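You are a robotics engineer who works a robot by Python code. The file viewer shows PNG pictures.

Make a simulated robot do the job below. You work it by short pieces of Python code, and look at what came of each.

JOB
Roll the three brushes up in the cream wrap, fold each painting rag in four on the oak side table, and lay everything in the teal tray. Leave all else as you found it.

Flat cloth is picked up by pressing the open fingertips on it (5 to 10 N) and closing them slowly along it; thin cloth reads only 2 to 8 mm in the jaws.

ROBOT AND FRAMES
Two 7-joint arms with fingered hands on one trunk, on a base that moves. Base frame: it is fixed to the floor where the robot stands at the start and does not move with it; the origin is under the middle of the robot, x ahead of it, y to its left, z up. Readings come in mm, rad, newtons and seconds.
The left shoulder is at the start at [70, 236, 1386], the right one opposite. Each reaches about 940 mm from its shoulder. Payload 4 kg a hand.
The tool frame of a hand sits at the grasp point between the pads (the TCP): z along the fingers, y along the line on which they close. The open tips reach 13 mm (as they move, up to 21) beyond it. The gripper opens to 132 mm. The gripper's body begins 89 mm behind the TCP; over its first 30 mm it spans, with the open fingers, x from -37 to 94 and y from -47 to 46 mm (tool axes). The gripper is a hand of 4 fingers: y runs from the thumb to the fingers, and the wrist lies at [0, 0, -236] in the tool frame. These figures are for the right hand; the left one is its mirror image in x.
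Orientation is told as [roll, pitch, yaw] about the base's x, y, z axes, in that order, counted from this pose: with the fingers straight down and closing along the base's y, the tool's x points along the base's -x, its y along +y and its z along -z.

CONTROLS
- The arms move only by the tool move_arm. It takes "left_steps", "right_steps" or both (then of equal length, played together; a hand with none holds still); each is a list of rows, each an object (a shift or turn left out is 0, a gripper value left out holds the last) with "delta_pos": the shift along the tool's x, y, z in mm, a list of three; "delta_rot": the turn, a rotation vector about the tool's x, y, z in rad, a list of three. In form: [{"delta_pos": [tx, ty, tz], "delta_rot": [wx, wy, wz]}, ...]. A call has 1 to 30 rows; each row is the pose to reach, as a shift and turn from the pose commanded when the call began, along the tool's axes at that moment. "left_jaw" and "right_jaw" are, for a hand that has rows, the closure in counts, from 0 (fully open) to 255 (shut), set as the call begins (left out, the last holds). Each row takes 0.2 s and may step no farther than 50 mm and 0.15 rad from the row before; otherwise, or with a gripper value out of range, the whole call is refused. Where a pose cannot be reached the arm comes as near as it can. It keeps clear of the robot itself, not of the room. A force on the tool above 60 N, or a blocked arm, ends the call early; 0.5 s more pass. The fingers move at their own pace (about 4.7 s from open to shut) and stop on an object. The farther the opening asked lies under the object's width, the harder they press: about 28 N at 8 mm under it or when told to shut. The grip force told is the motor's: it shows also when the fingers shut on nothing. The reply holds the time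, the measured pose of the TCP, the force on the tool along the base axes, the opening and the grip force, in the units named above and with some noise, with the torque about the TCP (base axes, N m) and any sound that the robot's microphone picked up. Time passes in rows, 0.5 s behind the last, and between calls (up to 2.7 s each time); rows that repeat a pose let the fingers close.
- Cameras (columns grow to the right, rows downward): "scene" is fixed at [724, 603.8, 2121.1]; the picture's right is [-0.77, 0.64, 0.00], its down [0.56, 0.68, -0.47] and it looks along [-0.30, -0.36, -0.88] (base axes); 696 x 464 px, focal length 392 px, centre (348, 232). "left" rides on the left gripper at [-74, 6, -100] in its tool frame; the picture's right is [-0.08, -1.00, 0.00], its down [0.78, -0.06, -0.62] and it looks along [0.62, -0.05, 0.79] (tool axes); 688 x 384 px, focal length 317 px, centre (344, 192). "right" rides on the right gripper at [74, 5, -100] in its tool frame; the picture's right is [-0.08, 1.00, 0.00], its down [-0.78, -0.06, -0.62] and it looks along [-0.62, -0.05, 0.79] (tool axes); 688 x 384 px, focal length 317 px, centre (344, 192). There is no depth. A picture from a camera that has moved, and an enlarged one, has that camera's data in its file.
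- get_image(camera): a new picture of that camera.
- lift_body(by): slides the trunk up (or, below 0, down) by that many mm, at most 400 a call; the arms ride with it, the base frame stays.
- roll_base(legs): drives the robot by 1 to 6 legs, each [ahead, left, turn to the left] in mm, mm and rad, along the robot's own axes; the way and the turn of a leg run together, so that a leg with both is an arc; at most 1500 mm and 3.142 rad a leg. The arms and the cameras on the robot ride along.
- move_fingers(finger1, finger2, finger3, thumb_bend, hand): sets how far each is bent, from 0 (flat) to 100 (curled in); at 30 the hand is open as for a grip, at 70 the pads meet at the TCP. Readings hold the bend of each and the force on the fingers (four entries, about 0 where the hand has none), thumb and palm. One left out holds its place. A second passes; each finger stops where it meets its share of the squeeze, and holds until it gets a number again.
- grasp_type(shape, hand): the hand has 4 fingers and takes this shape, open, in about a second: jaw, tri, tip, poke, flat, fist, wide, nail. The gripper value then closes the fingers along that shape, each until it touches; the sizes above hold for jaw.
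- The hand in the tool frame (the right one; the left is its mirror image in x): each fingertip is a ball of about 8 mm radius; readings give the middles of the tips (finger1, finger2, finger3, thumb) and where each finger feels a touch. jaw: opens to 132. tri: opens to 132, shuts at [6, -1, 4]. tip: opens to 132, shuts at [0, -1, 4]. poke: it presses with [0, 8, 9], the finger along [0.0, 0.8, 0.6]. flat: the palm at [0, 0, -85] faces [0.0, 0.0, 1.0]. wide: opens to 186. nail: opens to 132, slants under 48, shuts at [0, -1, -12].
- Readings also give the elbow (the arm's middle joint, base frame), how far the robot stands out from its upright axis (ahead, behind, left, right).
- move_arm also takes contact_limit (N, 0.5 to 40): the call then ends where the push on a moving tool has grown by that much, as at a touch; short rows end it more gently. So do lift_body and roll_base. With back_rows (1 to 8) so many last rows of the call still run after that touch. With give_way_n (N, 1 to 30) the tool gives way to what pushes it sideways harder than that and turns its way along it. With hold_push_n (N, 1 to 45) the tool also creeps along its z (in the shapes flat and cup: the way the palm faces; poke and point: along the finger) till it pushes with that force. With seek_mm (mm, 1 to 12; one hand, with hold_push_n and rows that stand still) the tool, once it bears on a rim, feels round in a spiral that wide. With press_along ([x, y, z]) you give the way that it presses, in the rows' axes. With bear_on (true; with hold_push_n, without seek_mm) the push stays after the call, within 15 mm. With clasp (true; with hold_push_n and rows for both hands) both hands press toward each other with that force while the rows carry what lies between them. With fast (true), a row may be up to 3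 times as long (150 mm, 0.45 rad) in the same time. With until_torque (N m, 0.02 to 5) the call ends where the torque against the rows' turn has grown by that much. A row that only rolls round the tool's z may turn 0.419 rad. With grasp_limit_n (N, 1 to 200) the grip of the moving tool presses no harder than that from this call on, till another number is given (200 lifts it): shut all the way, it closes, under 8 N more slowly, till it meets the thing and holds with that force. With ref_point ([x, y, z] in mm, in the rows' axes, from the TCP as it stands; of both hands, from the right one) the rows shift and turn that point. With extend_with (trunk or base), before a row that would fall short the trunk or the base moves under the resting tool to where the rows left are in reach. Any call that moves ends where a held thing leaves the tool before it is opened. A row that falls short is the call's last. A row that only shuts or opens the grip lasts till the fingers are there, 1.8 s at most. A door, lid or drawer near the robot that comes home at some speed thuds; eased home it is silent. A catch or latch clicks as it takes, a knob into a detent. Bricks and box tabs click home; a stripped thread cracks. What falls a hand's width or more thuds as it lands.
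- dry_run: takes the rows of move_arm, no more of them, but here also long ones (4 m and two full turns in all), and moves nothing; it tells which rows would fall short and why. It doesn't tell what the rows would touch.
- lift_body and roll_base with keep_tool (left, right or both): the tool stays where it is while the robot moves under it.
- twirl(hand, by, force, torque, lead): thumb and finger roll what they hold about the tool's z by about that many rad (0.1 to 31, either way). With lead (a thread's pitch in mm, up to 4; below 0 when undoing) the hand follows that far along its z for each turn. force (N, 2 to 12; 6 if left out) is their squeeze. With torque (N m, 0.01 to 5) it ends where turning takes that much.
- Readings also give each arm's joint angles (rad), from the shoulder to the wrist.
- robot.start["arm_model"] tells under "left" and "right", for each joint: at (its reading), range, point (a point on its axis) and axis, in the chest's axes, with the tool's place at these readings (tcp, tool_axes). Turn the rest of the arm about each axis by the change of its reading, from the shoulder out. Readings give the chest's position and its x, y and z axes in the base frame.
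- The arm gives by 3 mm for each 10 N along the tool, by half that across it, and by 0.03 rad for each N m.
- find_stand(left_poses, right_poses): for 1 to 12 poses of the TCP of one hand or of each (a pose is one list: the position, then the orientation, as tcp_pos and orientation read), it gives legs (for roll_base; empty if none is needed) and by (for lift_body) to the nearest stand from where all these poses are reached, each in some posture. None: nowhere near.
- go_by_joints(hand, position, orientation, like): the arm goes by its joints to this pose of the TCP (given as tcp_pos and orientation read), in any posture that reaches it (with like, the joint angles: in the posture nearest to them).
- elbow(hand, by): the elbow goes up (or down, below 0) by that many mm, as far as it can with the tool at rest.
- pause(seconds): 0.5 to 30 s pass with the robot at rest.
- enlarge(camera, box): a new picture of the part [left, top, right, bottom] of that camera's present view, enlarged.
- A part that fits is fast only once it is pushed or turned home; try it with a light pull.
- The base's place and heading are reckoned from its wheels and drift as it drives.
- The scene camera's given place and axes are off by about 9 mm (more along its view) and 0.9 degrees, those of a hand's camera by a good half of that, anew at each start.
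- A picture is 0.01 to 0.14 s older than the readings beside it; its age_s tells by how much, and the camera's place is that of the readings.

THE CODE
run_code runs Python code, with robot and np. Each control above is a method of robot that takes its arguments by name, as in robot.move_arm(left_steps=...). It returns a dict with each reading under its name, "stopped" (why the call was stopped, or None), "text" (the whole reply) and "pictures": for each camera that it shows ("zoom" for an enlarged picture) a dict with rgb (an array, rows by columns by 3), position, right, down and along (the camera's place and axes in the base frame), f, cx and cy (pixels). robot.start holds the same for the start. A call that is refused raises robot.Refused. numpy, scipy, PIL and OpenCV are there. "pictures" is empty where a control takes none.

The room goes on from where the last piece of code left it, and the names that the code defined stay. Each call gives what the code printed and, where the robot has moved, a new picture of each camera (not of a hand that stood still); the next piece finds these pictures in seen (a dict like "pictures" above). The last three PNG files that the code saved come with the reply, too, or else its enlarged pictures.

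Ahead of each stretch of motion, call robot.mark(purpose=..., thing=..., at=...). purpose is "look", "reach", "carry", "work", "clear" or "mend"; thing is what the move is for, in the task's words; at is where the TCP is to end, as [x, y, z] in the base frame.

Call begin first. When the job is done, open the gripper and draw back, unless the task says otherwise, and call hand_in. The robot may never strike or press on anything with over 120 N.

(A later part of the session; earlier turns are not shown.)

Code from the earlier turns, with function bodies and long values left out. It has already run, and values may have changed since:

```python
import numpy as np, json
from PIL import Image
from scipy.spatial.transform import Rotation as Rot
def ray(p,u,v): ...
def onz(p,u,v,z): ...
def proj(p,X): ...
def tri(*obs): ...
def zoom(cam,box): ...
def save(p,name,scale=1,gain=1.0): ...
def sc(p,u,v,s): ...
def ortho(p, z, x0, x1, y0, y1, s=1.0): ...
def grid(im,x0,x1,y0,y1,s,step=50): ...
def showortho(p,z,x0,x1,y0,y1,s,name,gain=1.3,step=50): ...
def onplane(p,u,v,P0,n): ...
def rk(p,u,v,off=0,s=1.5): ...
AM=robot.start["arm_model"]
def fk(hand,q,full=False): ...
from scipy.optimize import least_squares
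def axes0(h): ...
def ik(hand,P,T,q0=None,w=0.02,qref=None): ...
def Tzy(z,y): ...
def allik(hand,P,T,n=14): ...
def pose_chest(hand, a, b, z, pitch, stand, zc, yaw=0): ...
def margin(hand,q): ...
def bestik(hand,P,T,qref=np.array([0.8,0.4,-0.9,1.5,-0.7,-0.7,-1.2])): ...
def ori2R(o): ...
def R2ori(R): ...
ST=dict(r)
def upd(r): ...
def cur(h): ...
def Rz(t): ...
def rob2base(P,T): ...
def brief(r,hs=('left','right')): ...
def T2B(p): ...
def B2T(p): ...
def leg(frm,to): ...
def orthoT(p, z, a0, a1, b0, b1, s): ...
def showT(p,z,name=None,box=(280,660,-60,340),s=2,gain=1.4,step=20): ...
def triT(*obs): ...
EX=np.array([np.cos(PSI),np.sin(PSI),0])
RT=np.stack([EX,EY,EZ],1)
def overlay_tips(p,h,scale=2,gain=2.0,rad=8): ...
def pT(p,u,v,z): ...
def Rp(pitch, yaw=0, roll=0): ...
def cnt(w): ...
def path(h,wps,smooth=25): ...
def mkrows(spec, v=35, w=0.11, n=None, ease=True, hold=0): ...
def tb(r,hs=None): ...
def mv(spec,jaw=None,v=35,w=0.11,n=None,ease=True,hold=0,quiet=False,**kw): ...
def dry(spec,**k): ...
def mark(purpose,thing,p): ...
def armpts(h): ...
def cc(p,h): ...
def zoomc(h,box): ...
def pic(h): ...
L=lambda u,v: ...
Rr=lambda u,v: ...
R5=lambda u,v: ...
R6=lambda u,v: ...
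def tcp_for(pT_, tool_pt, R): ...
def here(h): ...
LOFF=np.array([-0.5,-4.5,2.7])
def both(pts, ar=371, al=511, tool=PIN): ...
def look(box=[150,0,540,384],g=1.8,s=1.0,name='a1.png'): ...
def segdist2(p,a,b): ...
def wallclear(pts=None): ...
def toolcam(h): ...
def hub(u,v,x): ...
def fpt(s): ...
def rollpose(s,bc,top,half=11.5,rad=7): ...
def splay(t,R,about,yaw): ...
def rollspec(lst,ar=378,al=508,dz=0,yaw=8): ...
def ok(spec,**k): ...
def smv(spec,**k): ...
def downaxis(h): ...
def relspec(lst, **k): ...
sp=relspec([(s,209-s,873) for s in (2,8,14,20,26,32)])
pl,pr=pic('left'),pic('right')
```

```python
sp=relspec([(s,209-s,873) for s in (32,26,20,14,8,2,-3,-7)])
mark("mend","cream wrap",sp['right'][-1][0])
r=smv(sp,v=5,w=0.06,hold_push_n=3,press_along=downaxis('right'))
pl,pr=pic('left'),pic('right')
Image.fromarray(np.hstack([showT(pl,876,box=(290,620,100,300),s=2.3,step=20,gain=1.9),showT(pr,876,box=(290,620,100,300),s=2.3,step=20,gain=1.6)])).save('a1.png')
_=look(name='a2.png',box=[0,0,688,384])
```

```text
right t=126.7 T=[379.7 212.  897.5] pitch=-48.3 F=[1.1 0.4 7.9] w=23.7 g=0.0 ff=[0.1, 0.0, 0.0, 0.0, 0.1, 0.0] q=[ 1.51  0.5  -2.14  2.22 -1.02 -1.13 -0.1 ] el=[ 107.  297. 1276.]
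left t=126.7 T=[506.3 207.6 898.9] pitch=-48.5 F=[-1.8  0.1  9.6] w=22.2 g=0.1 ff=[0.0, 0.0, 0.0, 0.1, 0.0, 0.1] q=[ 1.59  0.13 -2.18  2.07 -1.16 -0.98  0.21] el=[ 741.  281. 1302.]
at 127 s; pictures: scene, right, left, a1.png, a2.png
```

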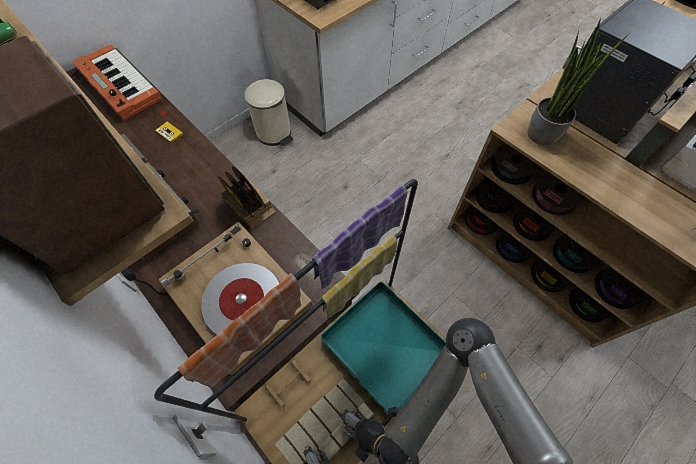

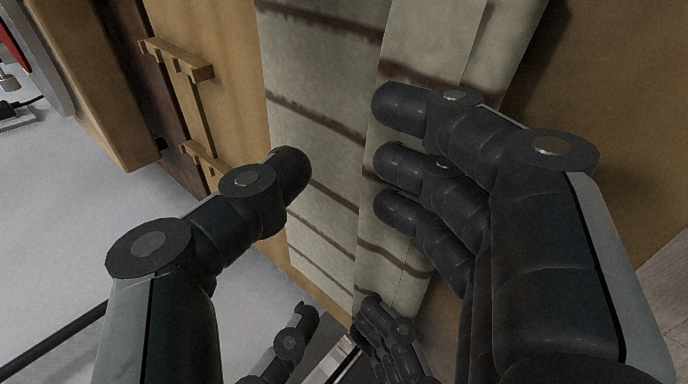

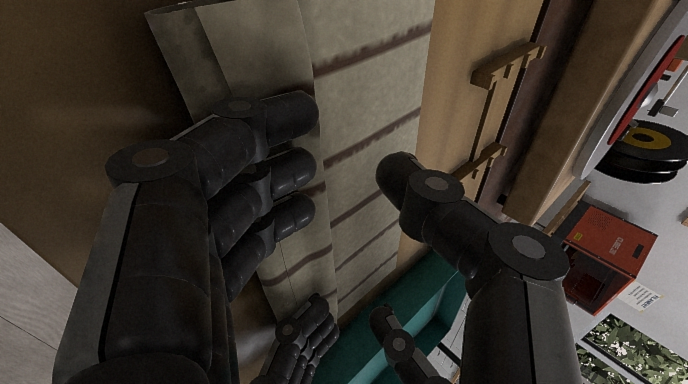

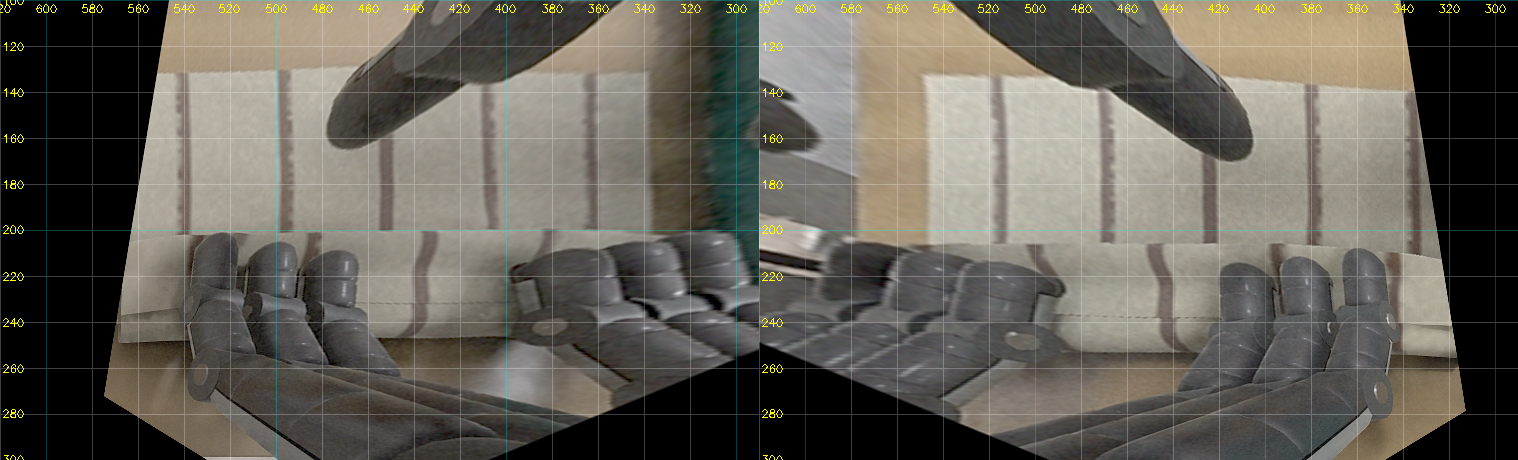

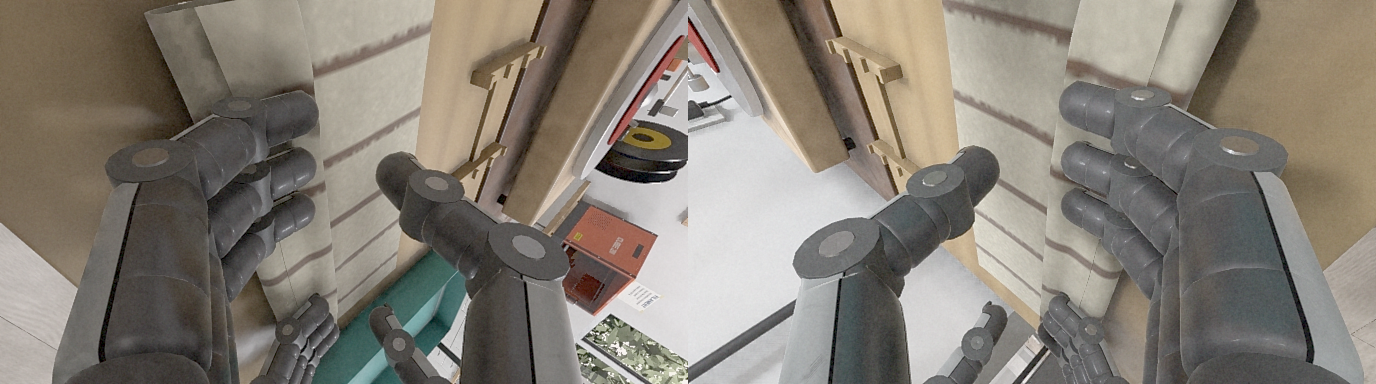

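```python
Za=zoomc('left',[120,0,340,124]);save(Za,'a1.png',1.5,2.2)
Zb=zoomc('right',[340,200,520,384]);save(Zb,'a2.png',1.5,2.0)
save(zoom('scene',[250,360,400,464]),'a3.png',1.5,1.6)
print(pT(cc(seen['left'],'left'),145,12,868),pT(cc(seen['left'],'left'),145,12,864),pT(cc(seen['right'],'right'),268,100,864),pT(cc(seen['left'],'left'),428,60,866))
```

```text
[566.9 246.8 868. ] [566.1 245.9 864. ] [394.3 120.8 864. ] [518.  115.2 866. ]
at 127 s; pictures: a1.png, a2.png, a3.png
```

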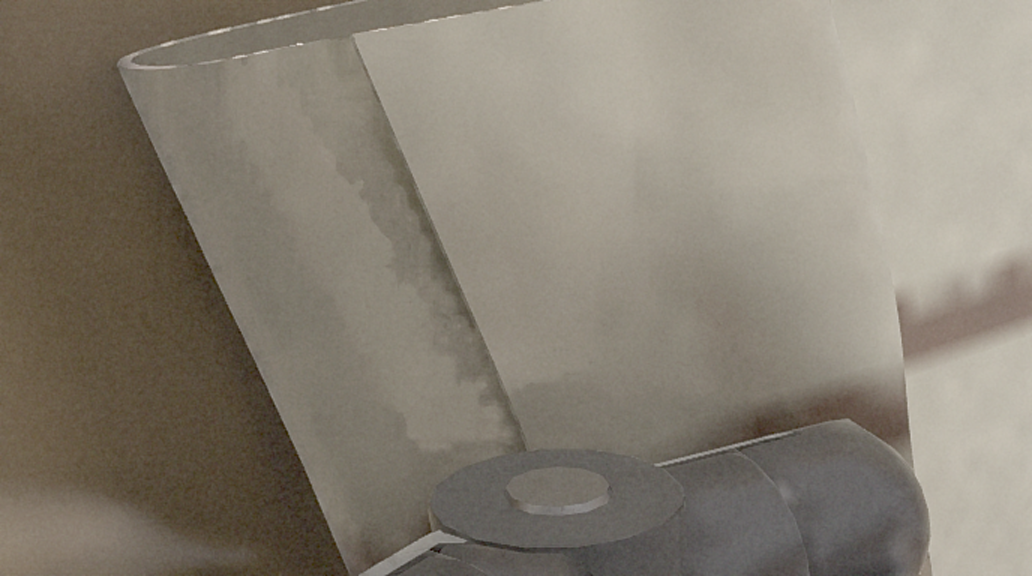

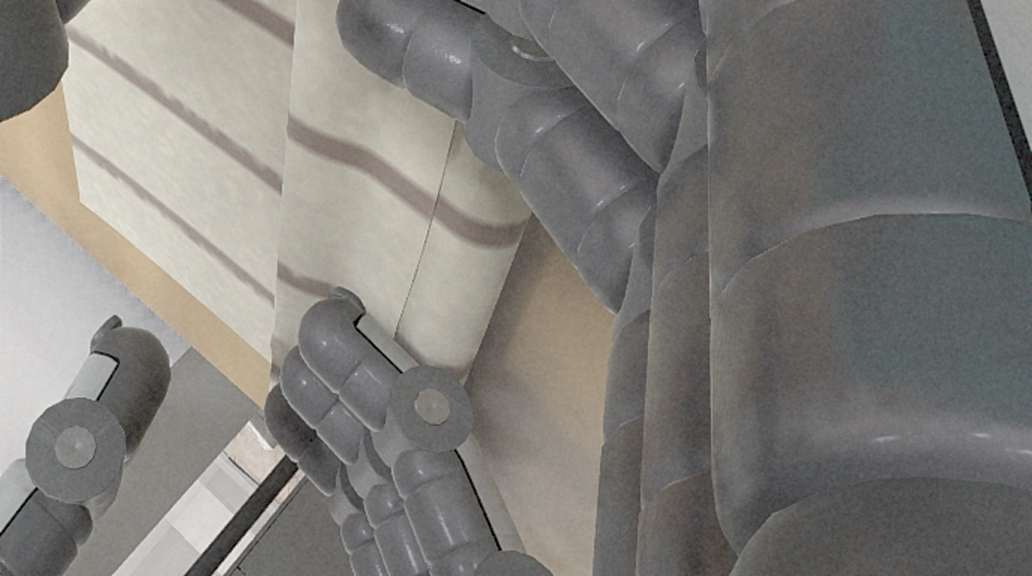

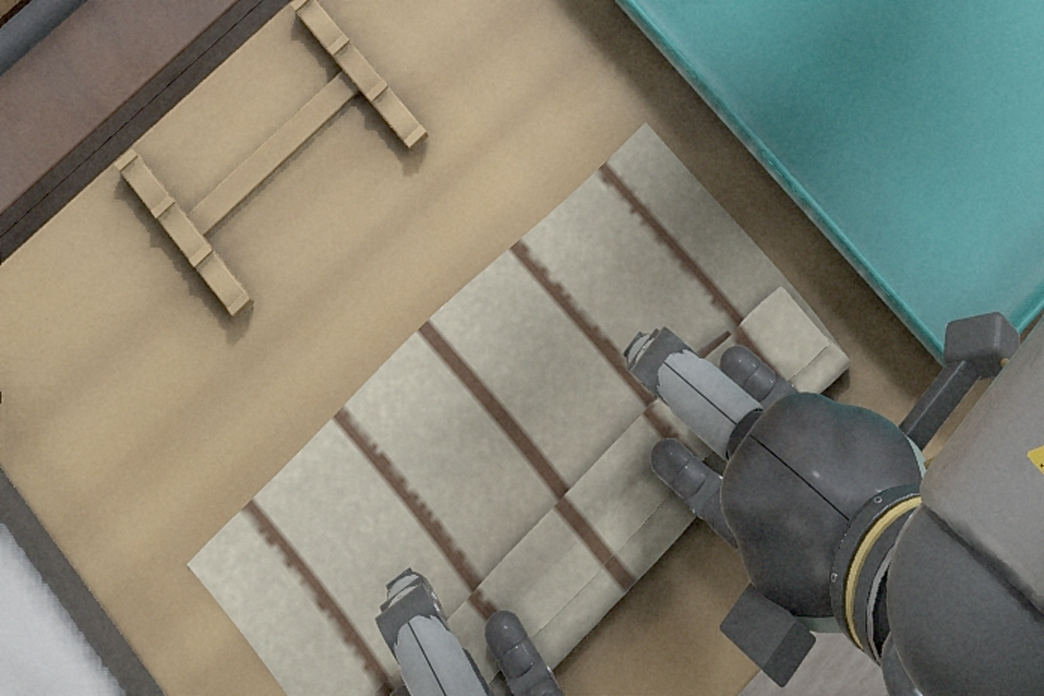

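```python
def chestpose(pT_,R):
    C=np.array(ST['chest position']); Ax=np.array(ST['chest axes']).T
    return Ax.T@(T2B(pT_)-C), Ax.T@R
def ptsT(h,q):
    C=np.array(ST['chest position']); Ax=np.array(ST['chest axes']).T
    return [B2T(C+Ax@p).round() for p in fk(h,q,True)[2][3:]]
def ik_elbow(h,pT_,R,ez,q0=None):
    P,T=chestpose(pT_,R); lo,hi=np.array(AM[h]['range']).T; zc=ST['chest position'][2]
    q0=np.clip(np.array(ST[h+'_joint angles']) if q0 is None else q0,lo+1e-3,hi-1e-3)
    def f(q):
        p,Rr_,pts=fk(h,q,True); return np.r_[(p-P)/5,Rot.from_matrix(Rr_@T.T).as_rotvec()*40,(pts[3][2]+zc-ez)/100]
    s=least_squares(f,q0,bounds=(lo,hi),max_nfev=100); return s.x,np.linalg.norm(fk(h,s.x)[0]-P)
for ez in (1320,1250,1200,1150,1100):
    q,e=ik_elbow('left',[503,175,884],Rp(-97.5),ez); p=ptsT('left',q); print(ez,round(e,1),q,p[0],p[1],p[2],wallclear(p))
```

```text
1320 0.0 [ 1.63  0.07 -2.08  1.34 -1.13  0.3  -0.31] [ 717.  280. 1319.] [ 496.  156. 1196.] [ 503.  144. 1118.] 16.0
1250 0.0 [ 1.39  0.13 -1.67  1.23 -1.46 -0.01 -0.49] [ 734.  287. 1249.] [ 503.  134. 1196.] [ 503.  144. 1118.] 1.1
1200 0.1 [ 1.38  0.13 -1.66  1.23 -1.47 -0.02 -0.5 ] [ 734.  287. 1246.] [ 504.  133. 1196.] [ 503.  144. 1118.] 0.2
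1150 0.2 [ 1.38  0.13 -1.66  1.23 -1.47 -0.02 -0.5 ] [ 735.  287. 1246.] [ 504.  133. 1196.] [ 503.  144. 1118.] -0.0
1100 0.3 [ 1.38  0.13 -1.65  1.23 -1.47 -0.02 -0.5 ] [ 735.  288. 1246.] [ 504.  133. 1196.] [ 504.  144. 1118.] 0.3
at 127 s; pictures: none, as the robot has not moved
```

```python
def span(th,fi,ar=371,al=508):
    # thumb and finger ball centres (b,z) -> hand poses and opening
    d=np.array(fi)-np.array(th); L_=np.linalg.norm(d); p=-90-np.degrees(np.arctan2(d[1],d[0])); m=(np.array(fi)+np.array(th))/2
    R=Rp(p); t=tcp_for([0,m[0],m[1]],[0,-0.8,4.5],R)
    return (t+[ar,0,0],R),(t+[al,0,0]+LOFF,R),L_-17.5
def spanspec(lst,**k):
    s=[span(*x,**k) for x in lst]; return {'right':[x[0] for x in s],'left':[x[1] for x in s]},[x[2] for x in s]
sp,ws=spanspec([((175,915),(232,896)),((142,880),(219,891))]); print(ws)
sp={h:[(here(h)[0]+[0,0,9],None)]+sp[h] for h in sp}
mark("mend","cream wrap",sp['right'][-1][0])
r=smv(sp,jaw={'left':60,'right':60},v=12,w=0.09)
sp,ws=spanspec([((141,867),(218,879))])
r=smv(sp,v=3,w=0.02,ease=False,contact_limit=3)
print(wallclear())
for h in('left','right'):
    P,R=cur(h); print([B2T(P+R@np.array(t)).round(1) for t in ST[h+'_fingertips']],RT.T@np.array(ST[h+'_ft_torque']))
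_=look(box=[100,0,600,384])
```

```text
[np.float64(42.58327554319921), np.float64(60.28174593052023)]
right t=129.8 T=[370.2 180.  887.7] pitch=-98.1 F=[-0.  -0.1  0.4] w=60.3 g=0.1 ff=[0.0, 0.1, 0.0, 0.0, 0.0, 0.1] q=[ 1.58  0.39 -1.96  1.54 -1.24  0.14 -0.39] el=[ 148.  281. 1307.]
left t=129.8 T=[507.5 176.  890.3] pitch=-97.9 F=[0.4 0.9 0.4] w=60.7 g=0.1 ff=[0.0, 0.0, 0.0, 0.1, 0.0, 0.0] q=[ 1.58  0.11 -1.96  1.35 -1.24  0.22 -0.35] el=[ 733.  281. 1306.]
STOPPED: stopped in row 4 (left hand): the force on the tool changed by as much as was asked; the commanded pose now lies on the row's line, as far along as the tool got
right t=131.3 T=[371.1 179.2 879.6] pitch=-98.5 F=[0.  0.  0.6] w=60.3 g=0.0 ff=[0.0, 0.1, 0.0, 0.0, 0.1, 0.0] q=[ 1.57  0.37 -1.96  1.52 -1.24  0.15 -0.4 ] el=[ 152.  279. 1302.]
left t=131.3 T=[508.1 174.3 882.1] pitch=-98.5 F=[0.2 0.2 0.5] w=59.9 g=0.0 ff=[0.0, 0.1, 0.0, 0.0, 0.0, 0.0] q=[ 1.56  0.1  -1.97  1.31 -1.23  0.22 -0.37] el=[ 730.  281. 1300.]
8.2
[array([530.7, 212.3, 882.7]), array([508. , 212.9, 882.2]), array([484.9, 213.3, 883.3]), array([508. , 136.5, 873.3])] [-0.06  0.05  0.02]
[array([348.1, 217.4, 879.4]), array([371.7, 218.2, 880.1]), array([394.8, 217.4, 879.6]), array([371.3, 139.7, 870.7])] [-0.01  0.    0.  ]
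at 131 s; pictures: scene, right, left, a1.png
```

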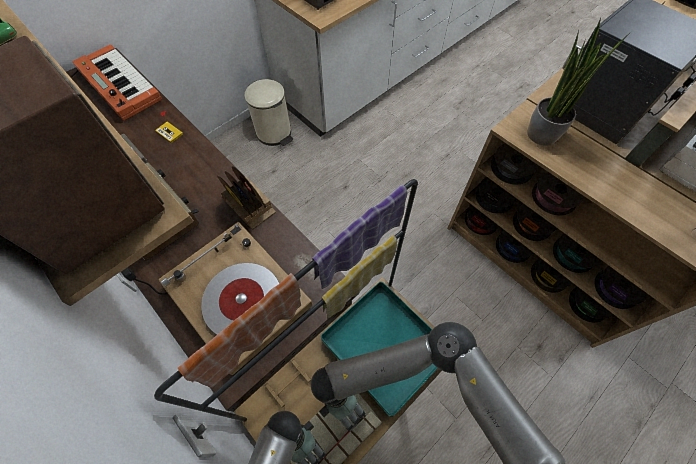

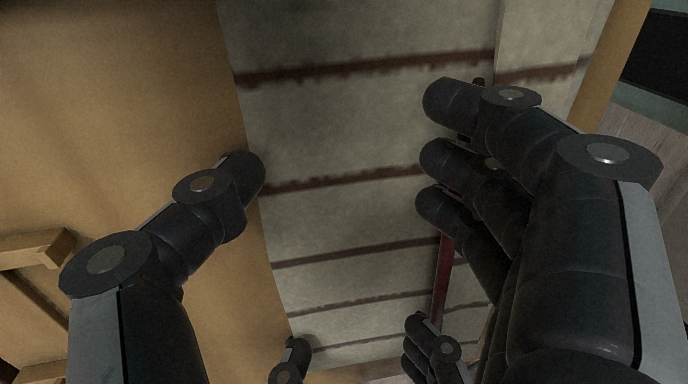

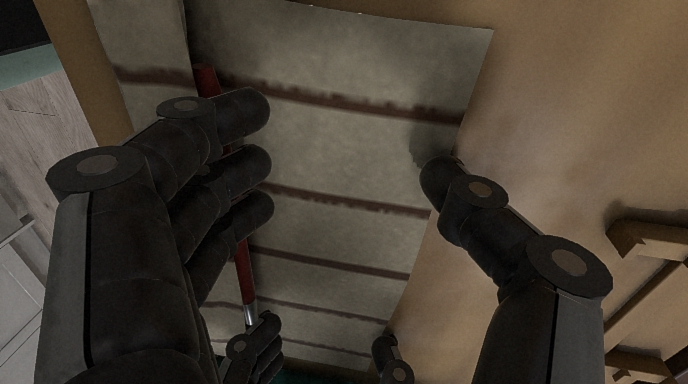

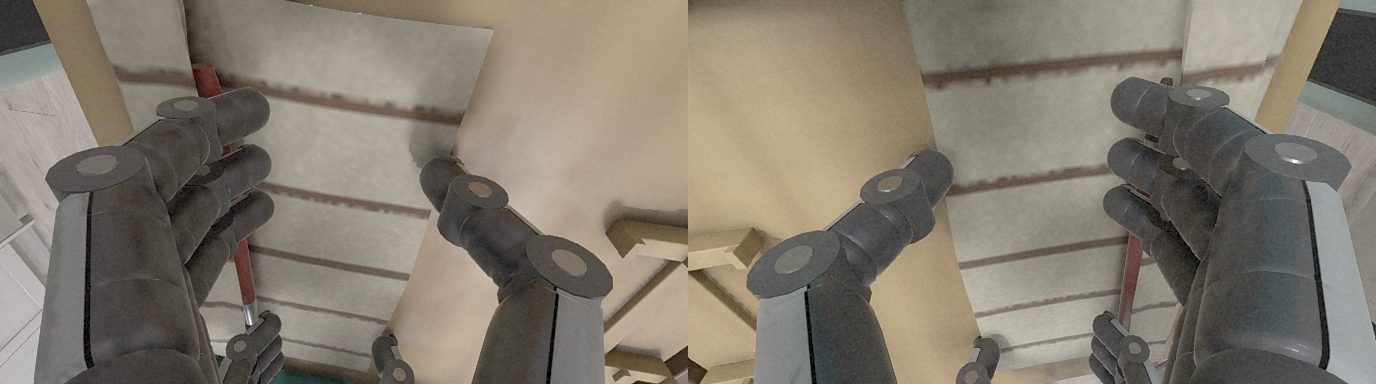

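```python
def maps(z,box,s=2.3,name='a1.png',step=20):
    pl,pr=pic('left'),pic('right')
    Image.fromarray(np.hstack([showT(pl,z,box=box,s=s,step=step,gain=1.9),showT(pr,z,box=box,s=s,step=step,gain=1.6)])).save(name); return pl,pr
pl,pr=maps(870,(290,620,110,330))
save(zoom('left',[0,0,300,170]),'a2.png',1.5,2.2)
save(zoom('right',[400,0,688,160]),'a3.png',1.5,2.0)
```

```text
at 131 s; pictures: a1.png, a2.png, a3.png
```

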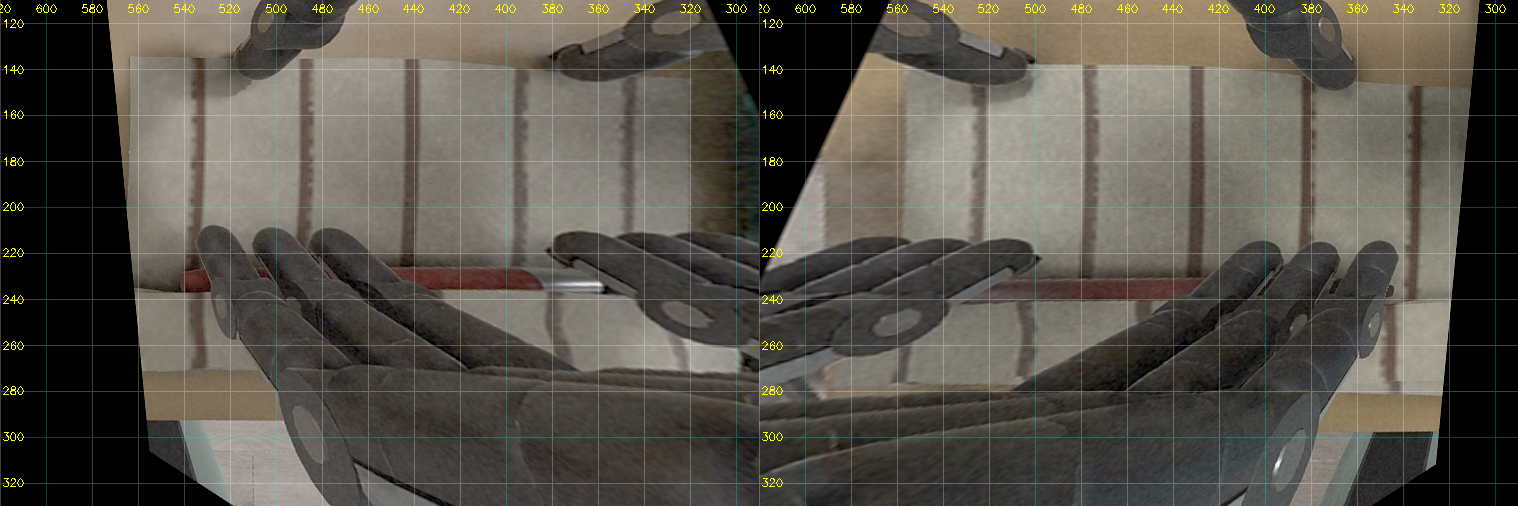

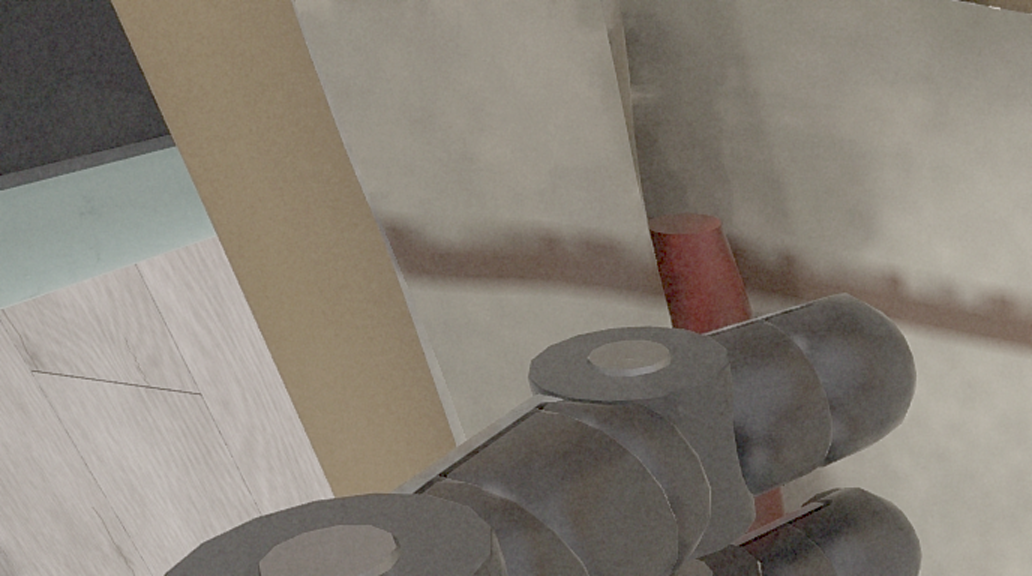

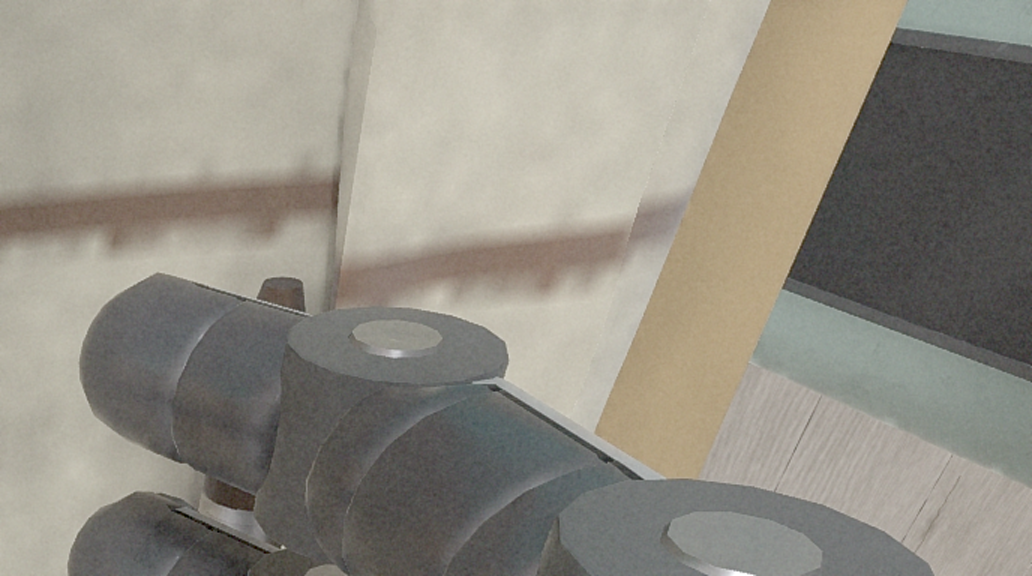

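```python
sp,ws=spanspec([((146,883),(222,893)),((185,882),(250,893))]); print(ws)
r=smv({h:sp[h][:1] for h in sp},v=8,quiet=True)
r=smv({h:sp[h][1:] for h in sp},jaw={'left':48,'right':48},v=10)
sp,ws=spanspec([((185,867.5),(250,879))])
r=smv(sp,v=3,w=0.02,ease=False,contact_limit=3)
r=mv({'right':[here('right')],'left':[here('left')]},hold=3,hold_push_n=7,press_along=downaxis('right'))
print(wallclear())
def tipsT():
    for h in('left','right'):
        P,R=cur(h); print(h,[B2T(P+R@np.array(t)).round(1) for t in ST[h+'_fingertips']],'tq',(RT.T@np.array(ST[h+'_ft_torque'])).round(3))
tipsT()
_=maps(870,(290,620,110,330))
```

```text
[np.float64(59.1550715869472), np.float64(48.424198895398035)]
right t=134.0 T=[371.1 218.  891.9] pitch=-99.6 F=[ 0.3 -0.1  0.3] w=47.7 g=0.0 ff=[0.0, 0.1, 0.0, 0.0, 0.0, 0.1] q=[ 1.6   0.43 -1.97  1.68 -1.23  0.14 -0.3 ] el=[ 135.  284. 1312.]
left t=134.0 T=[506.9 212.9 895.4] pitch=-98.9 F=[0.1 0.1 0.5] w=48.1 g=0.1 ff=[0.1, 0.1, 0.0, 0.0, 0.0, 0.0] q=[ 1.62  0.14 -1.99  1.51 -1.2   0.22 -0.23] el=[ 745.  281. 1318.]
STOPPED: stopped in row 5 (right hand): the force on the tool changed by as much as was asked; the commanded pose now lies on the row's line, as far along as the tool got
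right t=135.7 T=[370.9 216.3 879.9] pitch=-99.9 F=[0.  0.1 0.9] w=48.1 g=0.0 ff=[0.1, 0.1, 0.0, 0.0, 0.0, 0.1] q=[ 1.58  0.41 -1.98  1.65 -1.22  0.13 -0.31] el=[ 140.  283. 1305.]
left t=135.7 T=[507.5 213.2 882.7] pitch=-100.5 F=[0.1 0.2 0.5] w=48.1 g=0.0 ff=[0.0, 0.1, 0.0, 0.0, 0.1, 0.0] q=[ 1.59  0.13 -2.    1.46 -1.2   0.24 -0.26] el=[ 740.  280. 1309.]
right t=136.7 T=[371.3 216.1 879.4] pitch=-99.5 F=[-1.2 -0.5  7.8] w=47.7 g=0.2 ff=[0.0, 0.1, 0.1, 0.0, 0.0, 0.1] q=[ 1.57  0.41 -1.98  1.65 -1.22  0.12 -0.31] el=[ 140.  283. 1304.]
left t=136.7 T=[507.7 212.8 881.6] pitch=-99.8 F=[ 0.6 -0.4  6.5] w=48.1 g=0.1 ff=[0.0, 0.1, 0.0, 0.0, 0.5, 0.0] q=[ 1.59  0.13 -2.    1.47 -1.19  0.22 -0.26] el=[ 741.  281. 1308.]
   > left_touch: [-, -, -, [5.5, -37.2, 13.8]]
23.4
left [array([530.7, 244.7, 881.5]), array([507.7, 245.8, 881.6]), array([484.8, 245.1, 882.2]), array([507.7, 180.1, 873.1])] tq [-0.25  0.02  0.03]
right [array([347.5, 248.5, 879.6]), array([371.4, 249. , 879.7]), array([394.6, 249.1, 878.9]), array([371.6, 183.5, 871.2])] tq [-0.23  0.04 -0.05]
at 137 s; pictures: scene, right, left, a1.png
```

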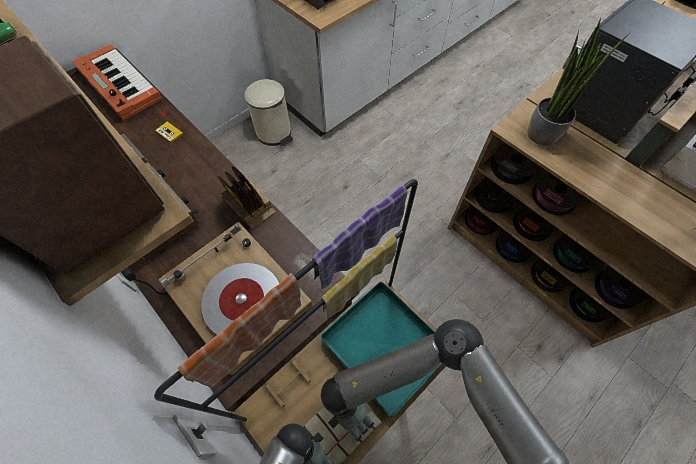

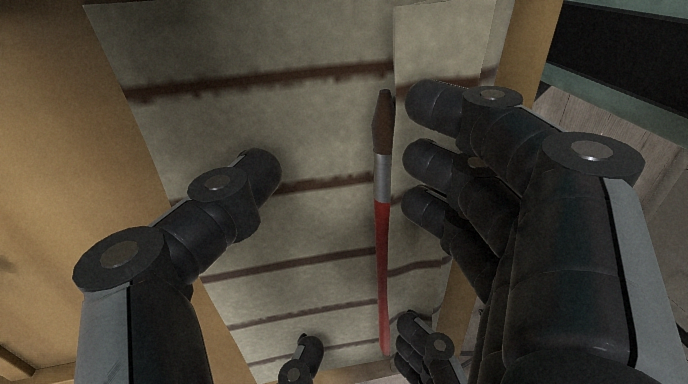

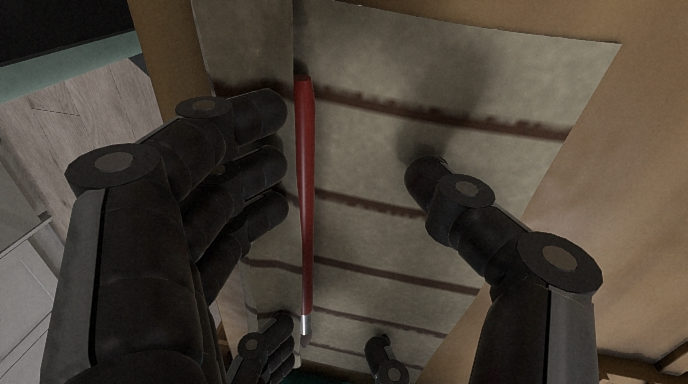

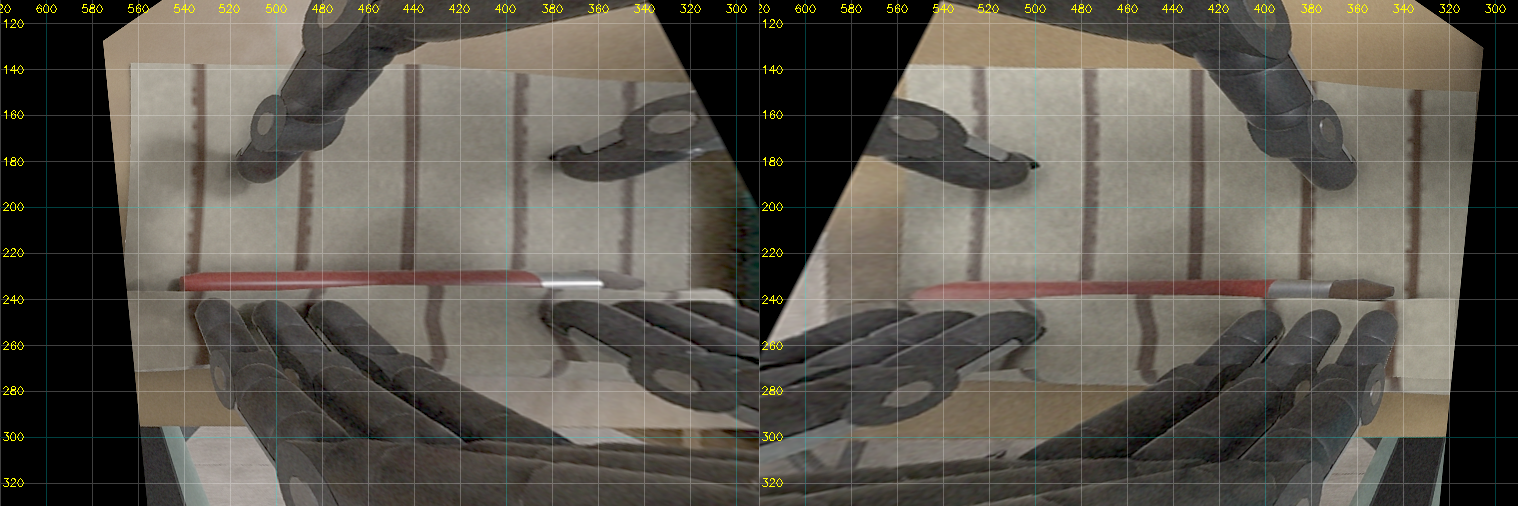

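```python
def tilt(h,deg,tool_pt):
    P,R=cur(h); X=P+R@np.array(tool_pt); Q=Rot.from_rotvec(EX*np.radians(deg)).as_matrix()
    return (B2T(X+Q@(P-X)),Q@R)
# negative turn about +a lowers the near (+b) side
r=mv({h:[tilt(h,-2.2,[0,-33,4.5])] for h in('left','right')},n=2,hold=3,hold_push_n=8,press_along=downaxis('right'))
tipsT()
```

```text
left t=138.2 T=[507.4 213.1 880.7] pitch=-97.7 F=[1.6 1.  9.1] w=47.0 g=0.1 ff=[0.0, 0.1, 0.0, 0.0, 1.4, 0.0] q=[ 1.59  0.14 -2.    1.5  -1.18  0.17 -0.23] el=[ 745.  281. 1308.]
right t=138.2 T=[371.4 217.4 878.4] pitch=-97.3 F=[-0.6  0.8  7.3] w=47.7 g=0.0 ff=[0.0, 0.0, 0.1, 0.0, 0.0, 0.1] q=[ 1.57  0.43 -1.98  1.69 -1.2   0.08 -0.28] el=[ 135.  284. 1304.]
   > left_touch: [-, -, -, [2.9, -36.5, 13.7]]
left [array([530.4, 245. , 879.4]), array([507.3, 246.1, 879.5]), array([484.5, 245.4, 880.2]), array([507.1, 181.2, 872.5])] tq [-0.24  0.04  0.05]
right [array([347.7, 249.9, 877.3]), array([371.6, 250.3, 877.5]), array([394.8, 250.3, 876.7]), array([371. , 184. , 870.3])] tq [-0.2   0.04 -0.02]
at 138 s; pictures: scene
```

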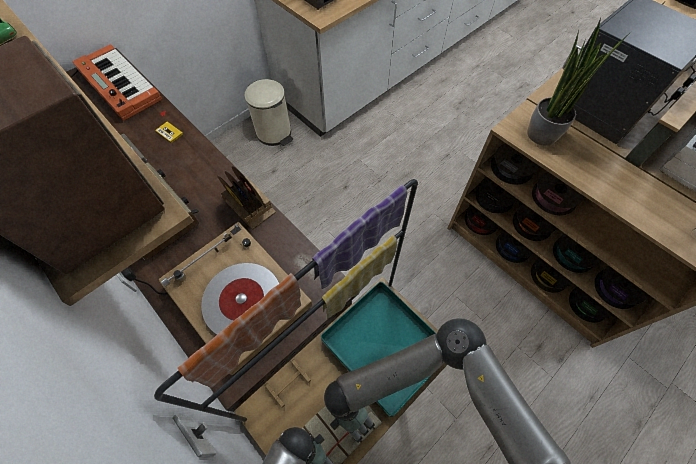

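```python
_=maps(874,(330,560,210,310),s=3.3,step=10)
save(zoom('right',[330,170,530,384]),'a2.png',1.5,2.0)
save(zoom('left',[150,170,350,384]),'a3.png',1.5,2.2)
```

```text
at 138 s; pictures: a1.png, a2.png, a3.png
```

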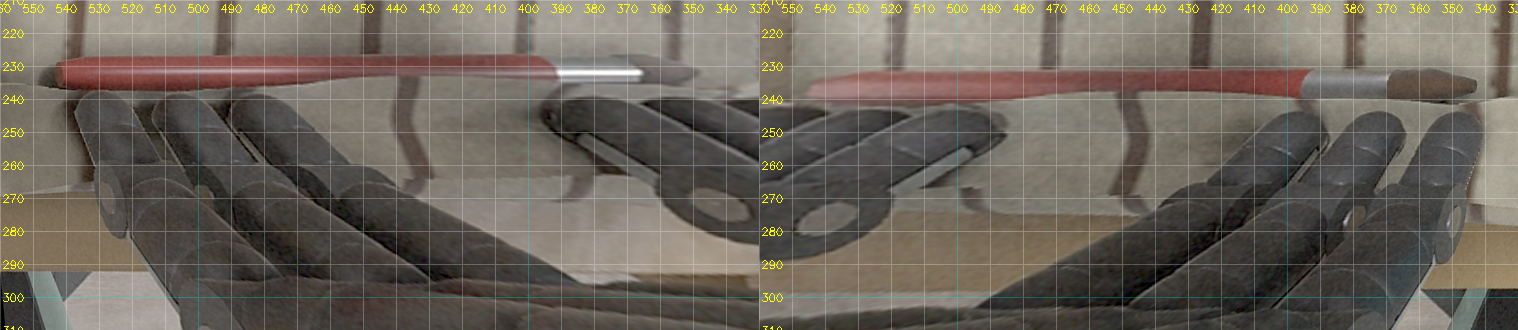

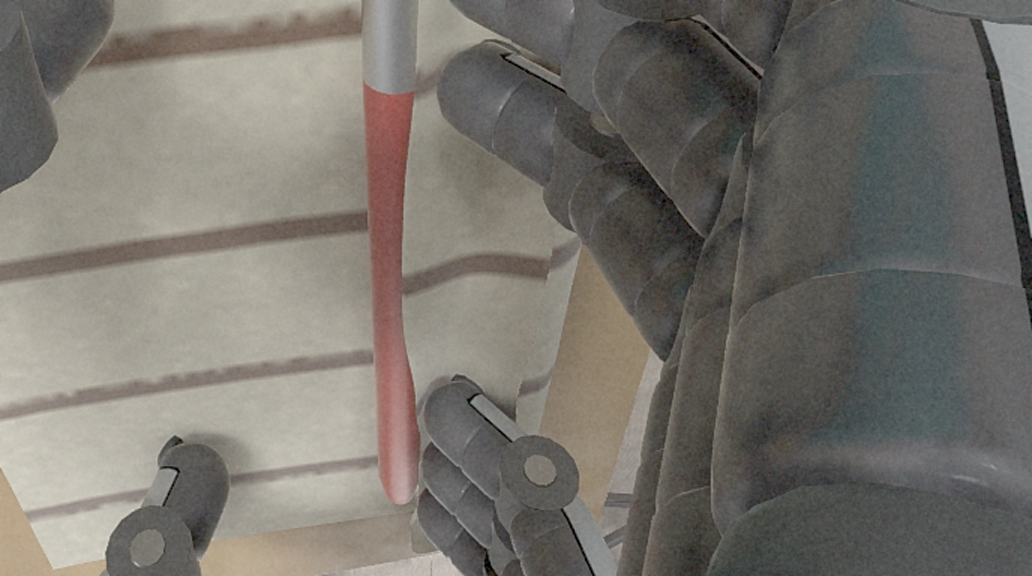

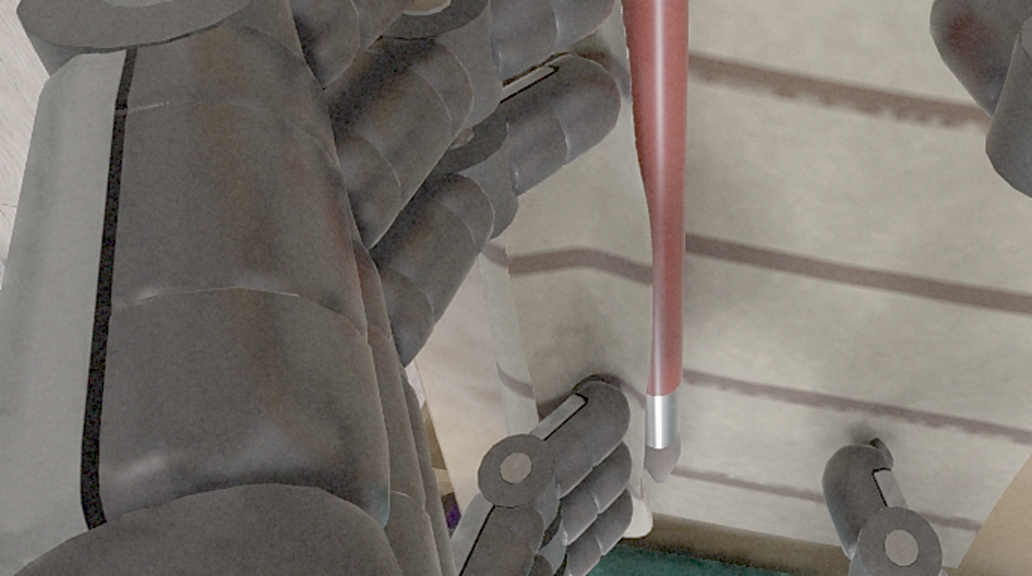

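```python
us=np.linspace(0,84,16)[1:]
lst=[((184-u*45/84,870.3),(250+u*39/84,float(np.interp(u,[0,10,42,52,62,84],[877.5,880.3,880.3,877,870.5,869.8])))) for u in us]
sp,ws=spanspec(lst)
def rows_exact(spec,hold=0):
    out={}
    for h,s in spec.items():
        P0,R_0=cur(h)
        rows=[{'delta_pos':(R_0.T@(T2B(p)-P0)).tolist(),'delta_rot':Rot.from_matrix(R_0.T@R).as_rotvec().tolist()} for p,R in s]
        out[h+'_steps']=rows+[rows[-1]]*hold
    return out
rows=rows_exact(sp,hold=1); print(robot.dry_run(**rows)['text'].split('\n')[0])
r=upd(robot.move_arm(**rows,left_jaw=0,right_jaw=0,hold_push_n=7,press_along=downaxis('right'))); tb(r); tipsT()
_=maps(865,(290,620,70,330))
```

```text
every row is in reach
left t=141.9 T=[507.7 211.1 875.4] pitch=-89.9 F=[0.8 0.8 8.9] w=131.7 g=0.0 ff=[0.1, 0.1, 0.0, 0.1, 0.3, 0.0] q=[ 1.59  0.18 -2.    1.63 -1.14 -0.01 -0.15] el=[ 756.  283. 1309.]
right t=141.9 T=[371.4 214.7 873.1] pitch=-89.8 F=[0.  0.7 7.4] w=131.7 g=0.1 ff=[0.0, 0.0, 0.1, 0.0, 0.2, 0.0] q=[ 1.57  0.46 -1.99  1.8  -1.16 -0.1  -0.22] el=[ 124.  289. 1303.]
   > left_touch: [-, -, -, [0.0, -73.1, 14.2]]
left [array([530.4, 285.9, 870.9]), array([507.5, 285.4, 870.3]), array([484.9, 285.5, 870.5]), array([507.4, 137.7, 871.2])] tq [-0.25  0.11  0.07]
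right [array([348.9, 289.4, 868.1]), array([371.3, 288.4, 867.5]), array([393.2, 289.8, 867.4]), array([370.8, 141.3, 868. ])] tq [-0.19 -0.05 -0.04]
at 142 s; pictures: scene, right, left, a1.png
```

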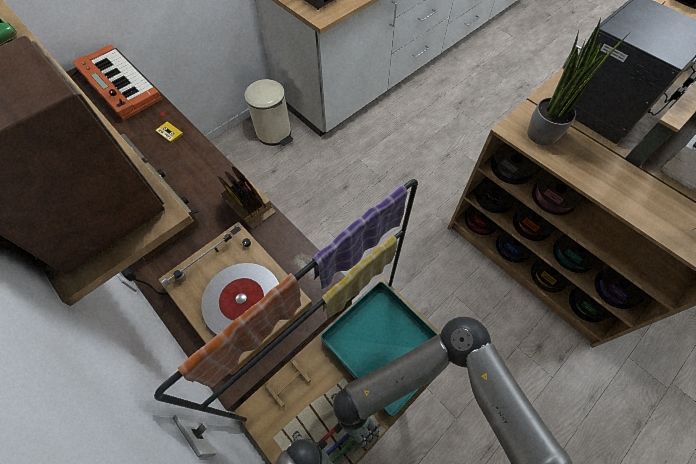

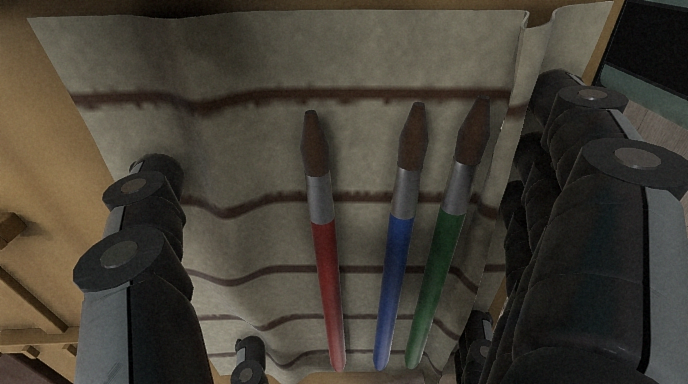

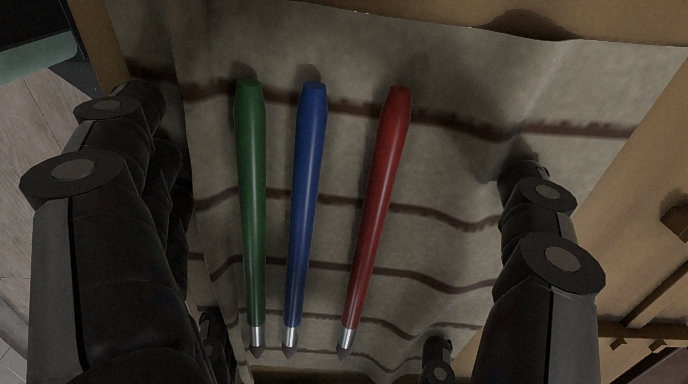

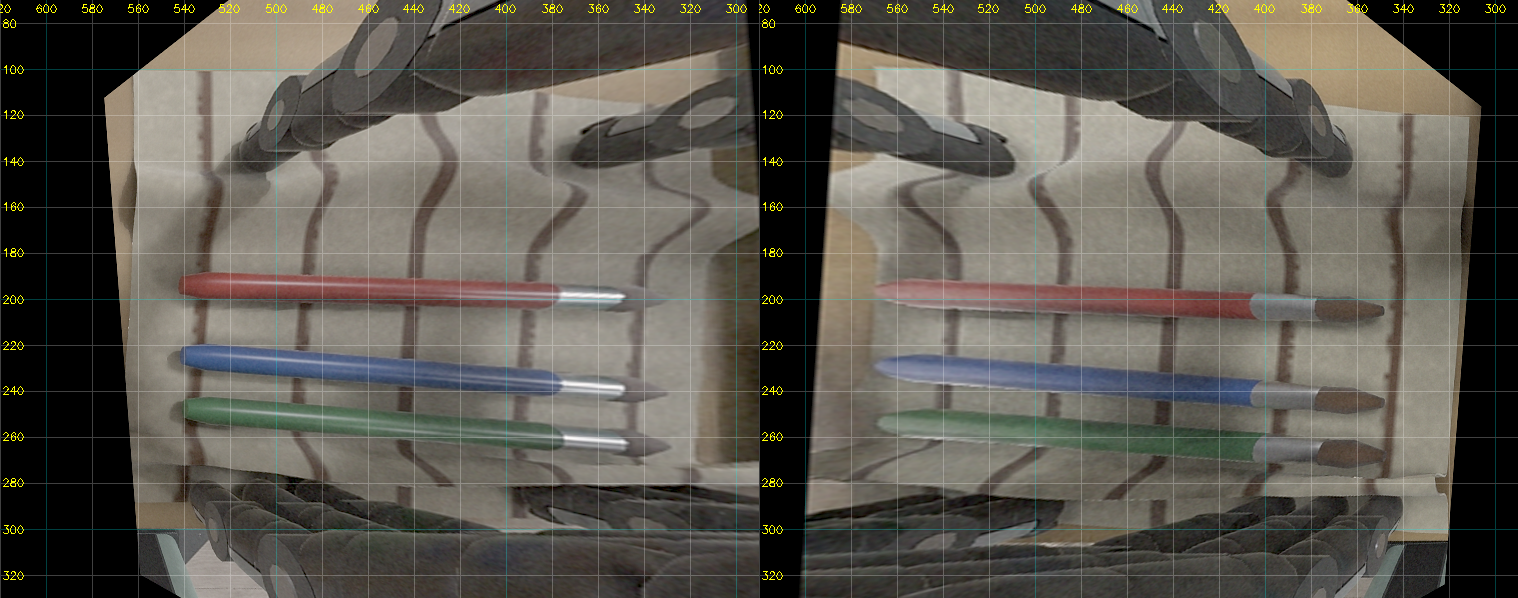

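```python
THO=[0,-75,4.5]
mark("mend","the three brushes",[374,300,876])
sp=both([(142,890,-90),(176,892,-90),(182,880,-90),(183,871.5,-90)],374,508,tool=THO)
r=smv(sp,v=9)
r=smv(both([(226,871.5,-90)],374,508,tool=THO),v=4,contact_limit=5)
_=maps(867,(290,620,70,330))
```

```text
right t=144.5 T=[373.3 258.2 873.8] pitch=-90.6 F=[ 0.1 -0.   1.7] w=131.7 g=0.0 ff=[0.0, 0.0, 0.1, 0.0, 0.0, 0.1] q=[ 1.55  0.49 -1.97  1.94 -1.18 -0.15 -0.12] el=[ 114.  292. 1297.]
left t=144.5 T=[508.  252.5 875.8] pitch=-90.3 F=[-0.1  0.   0.8] w=131.7 g=0.1 ff=[0.0, 0.1, 0.0, 0.0, 0.1, 0.1] q=[ 1.58  0.2  -1.99  1.77 -1.16 -0.07 -0.04] el=[ 764.  283. 1305.]
right t=147.6 T=[373.5 301.  875.5] pitch=-89.9 F=[-0.1 -0.2  0.5] w=131.7 g=0.1 ff=[0.0, 0.1, 0.0, 0.1, 0.0, 0.0] q=[ 1.56  0.48 -2.    2.09 -1.2  -0.22  0.02] el=[ 116.  292. 1297.]
left t=147.6 T=[507.8 297.  878.5] pitch=-90.2 F=[ 0.1 -0.2  0. ] w=131.7 g=0.0 ff=[0.0, 0.0, 0.0, 0.0, 0.0, 0.0] q=[ 1.59  0.21 -1.99  1.92 -1.17 -0.13  0.09] el=[ 766.  284. 1306.]
at 148 s; pictures: scene, right, left, a1.png
```

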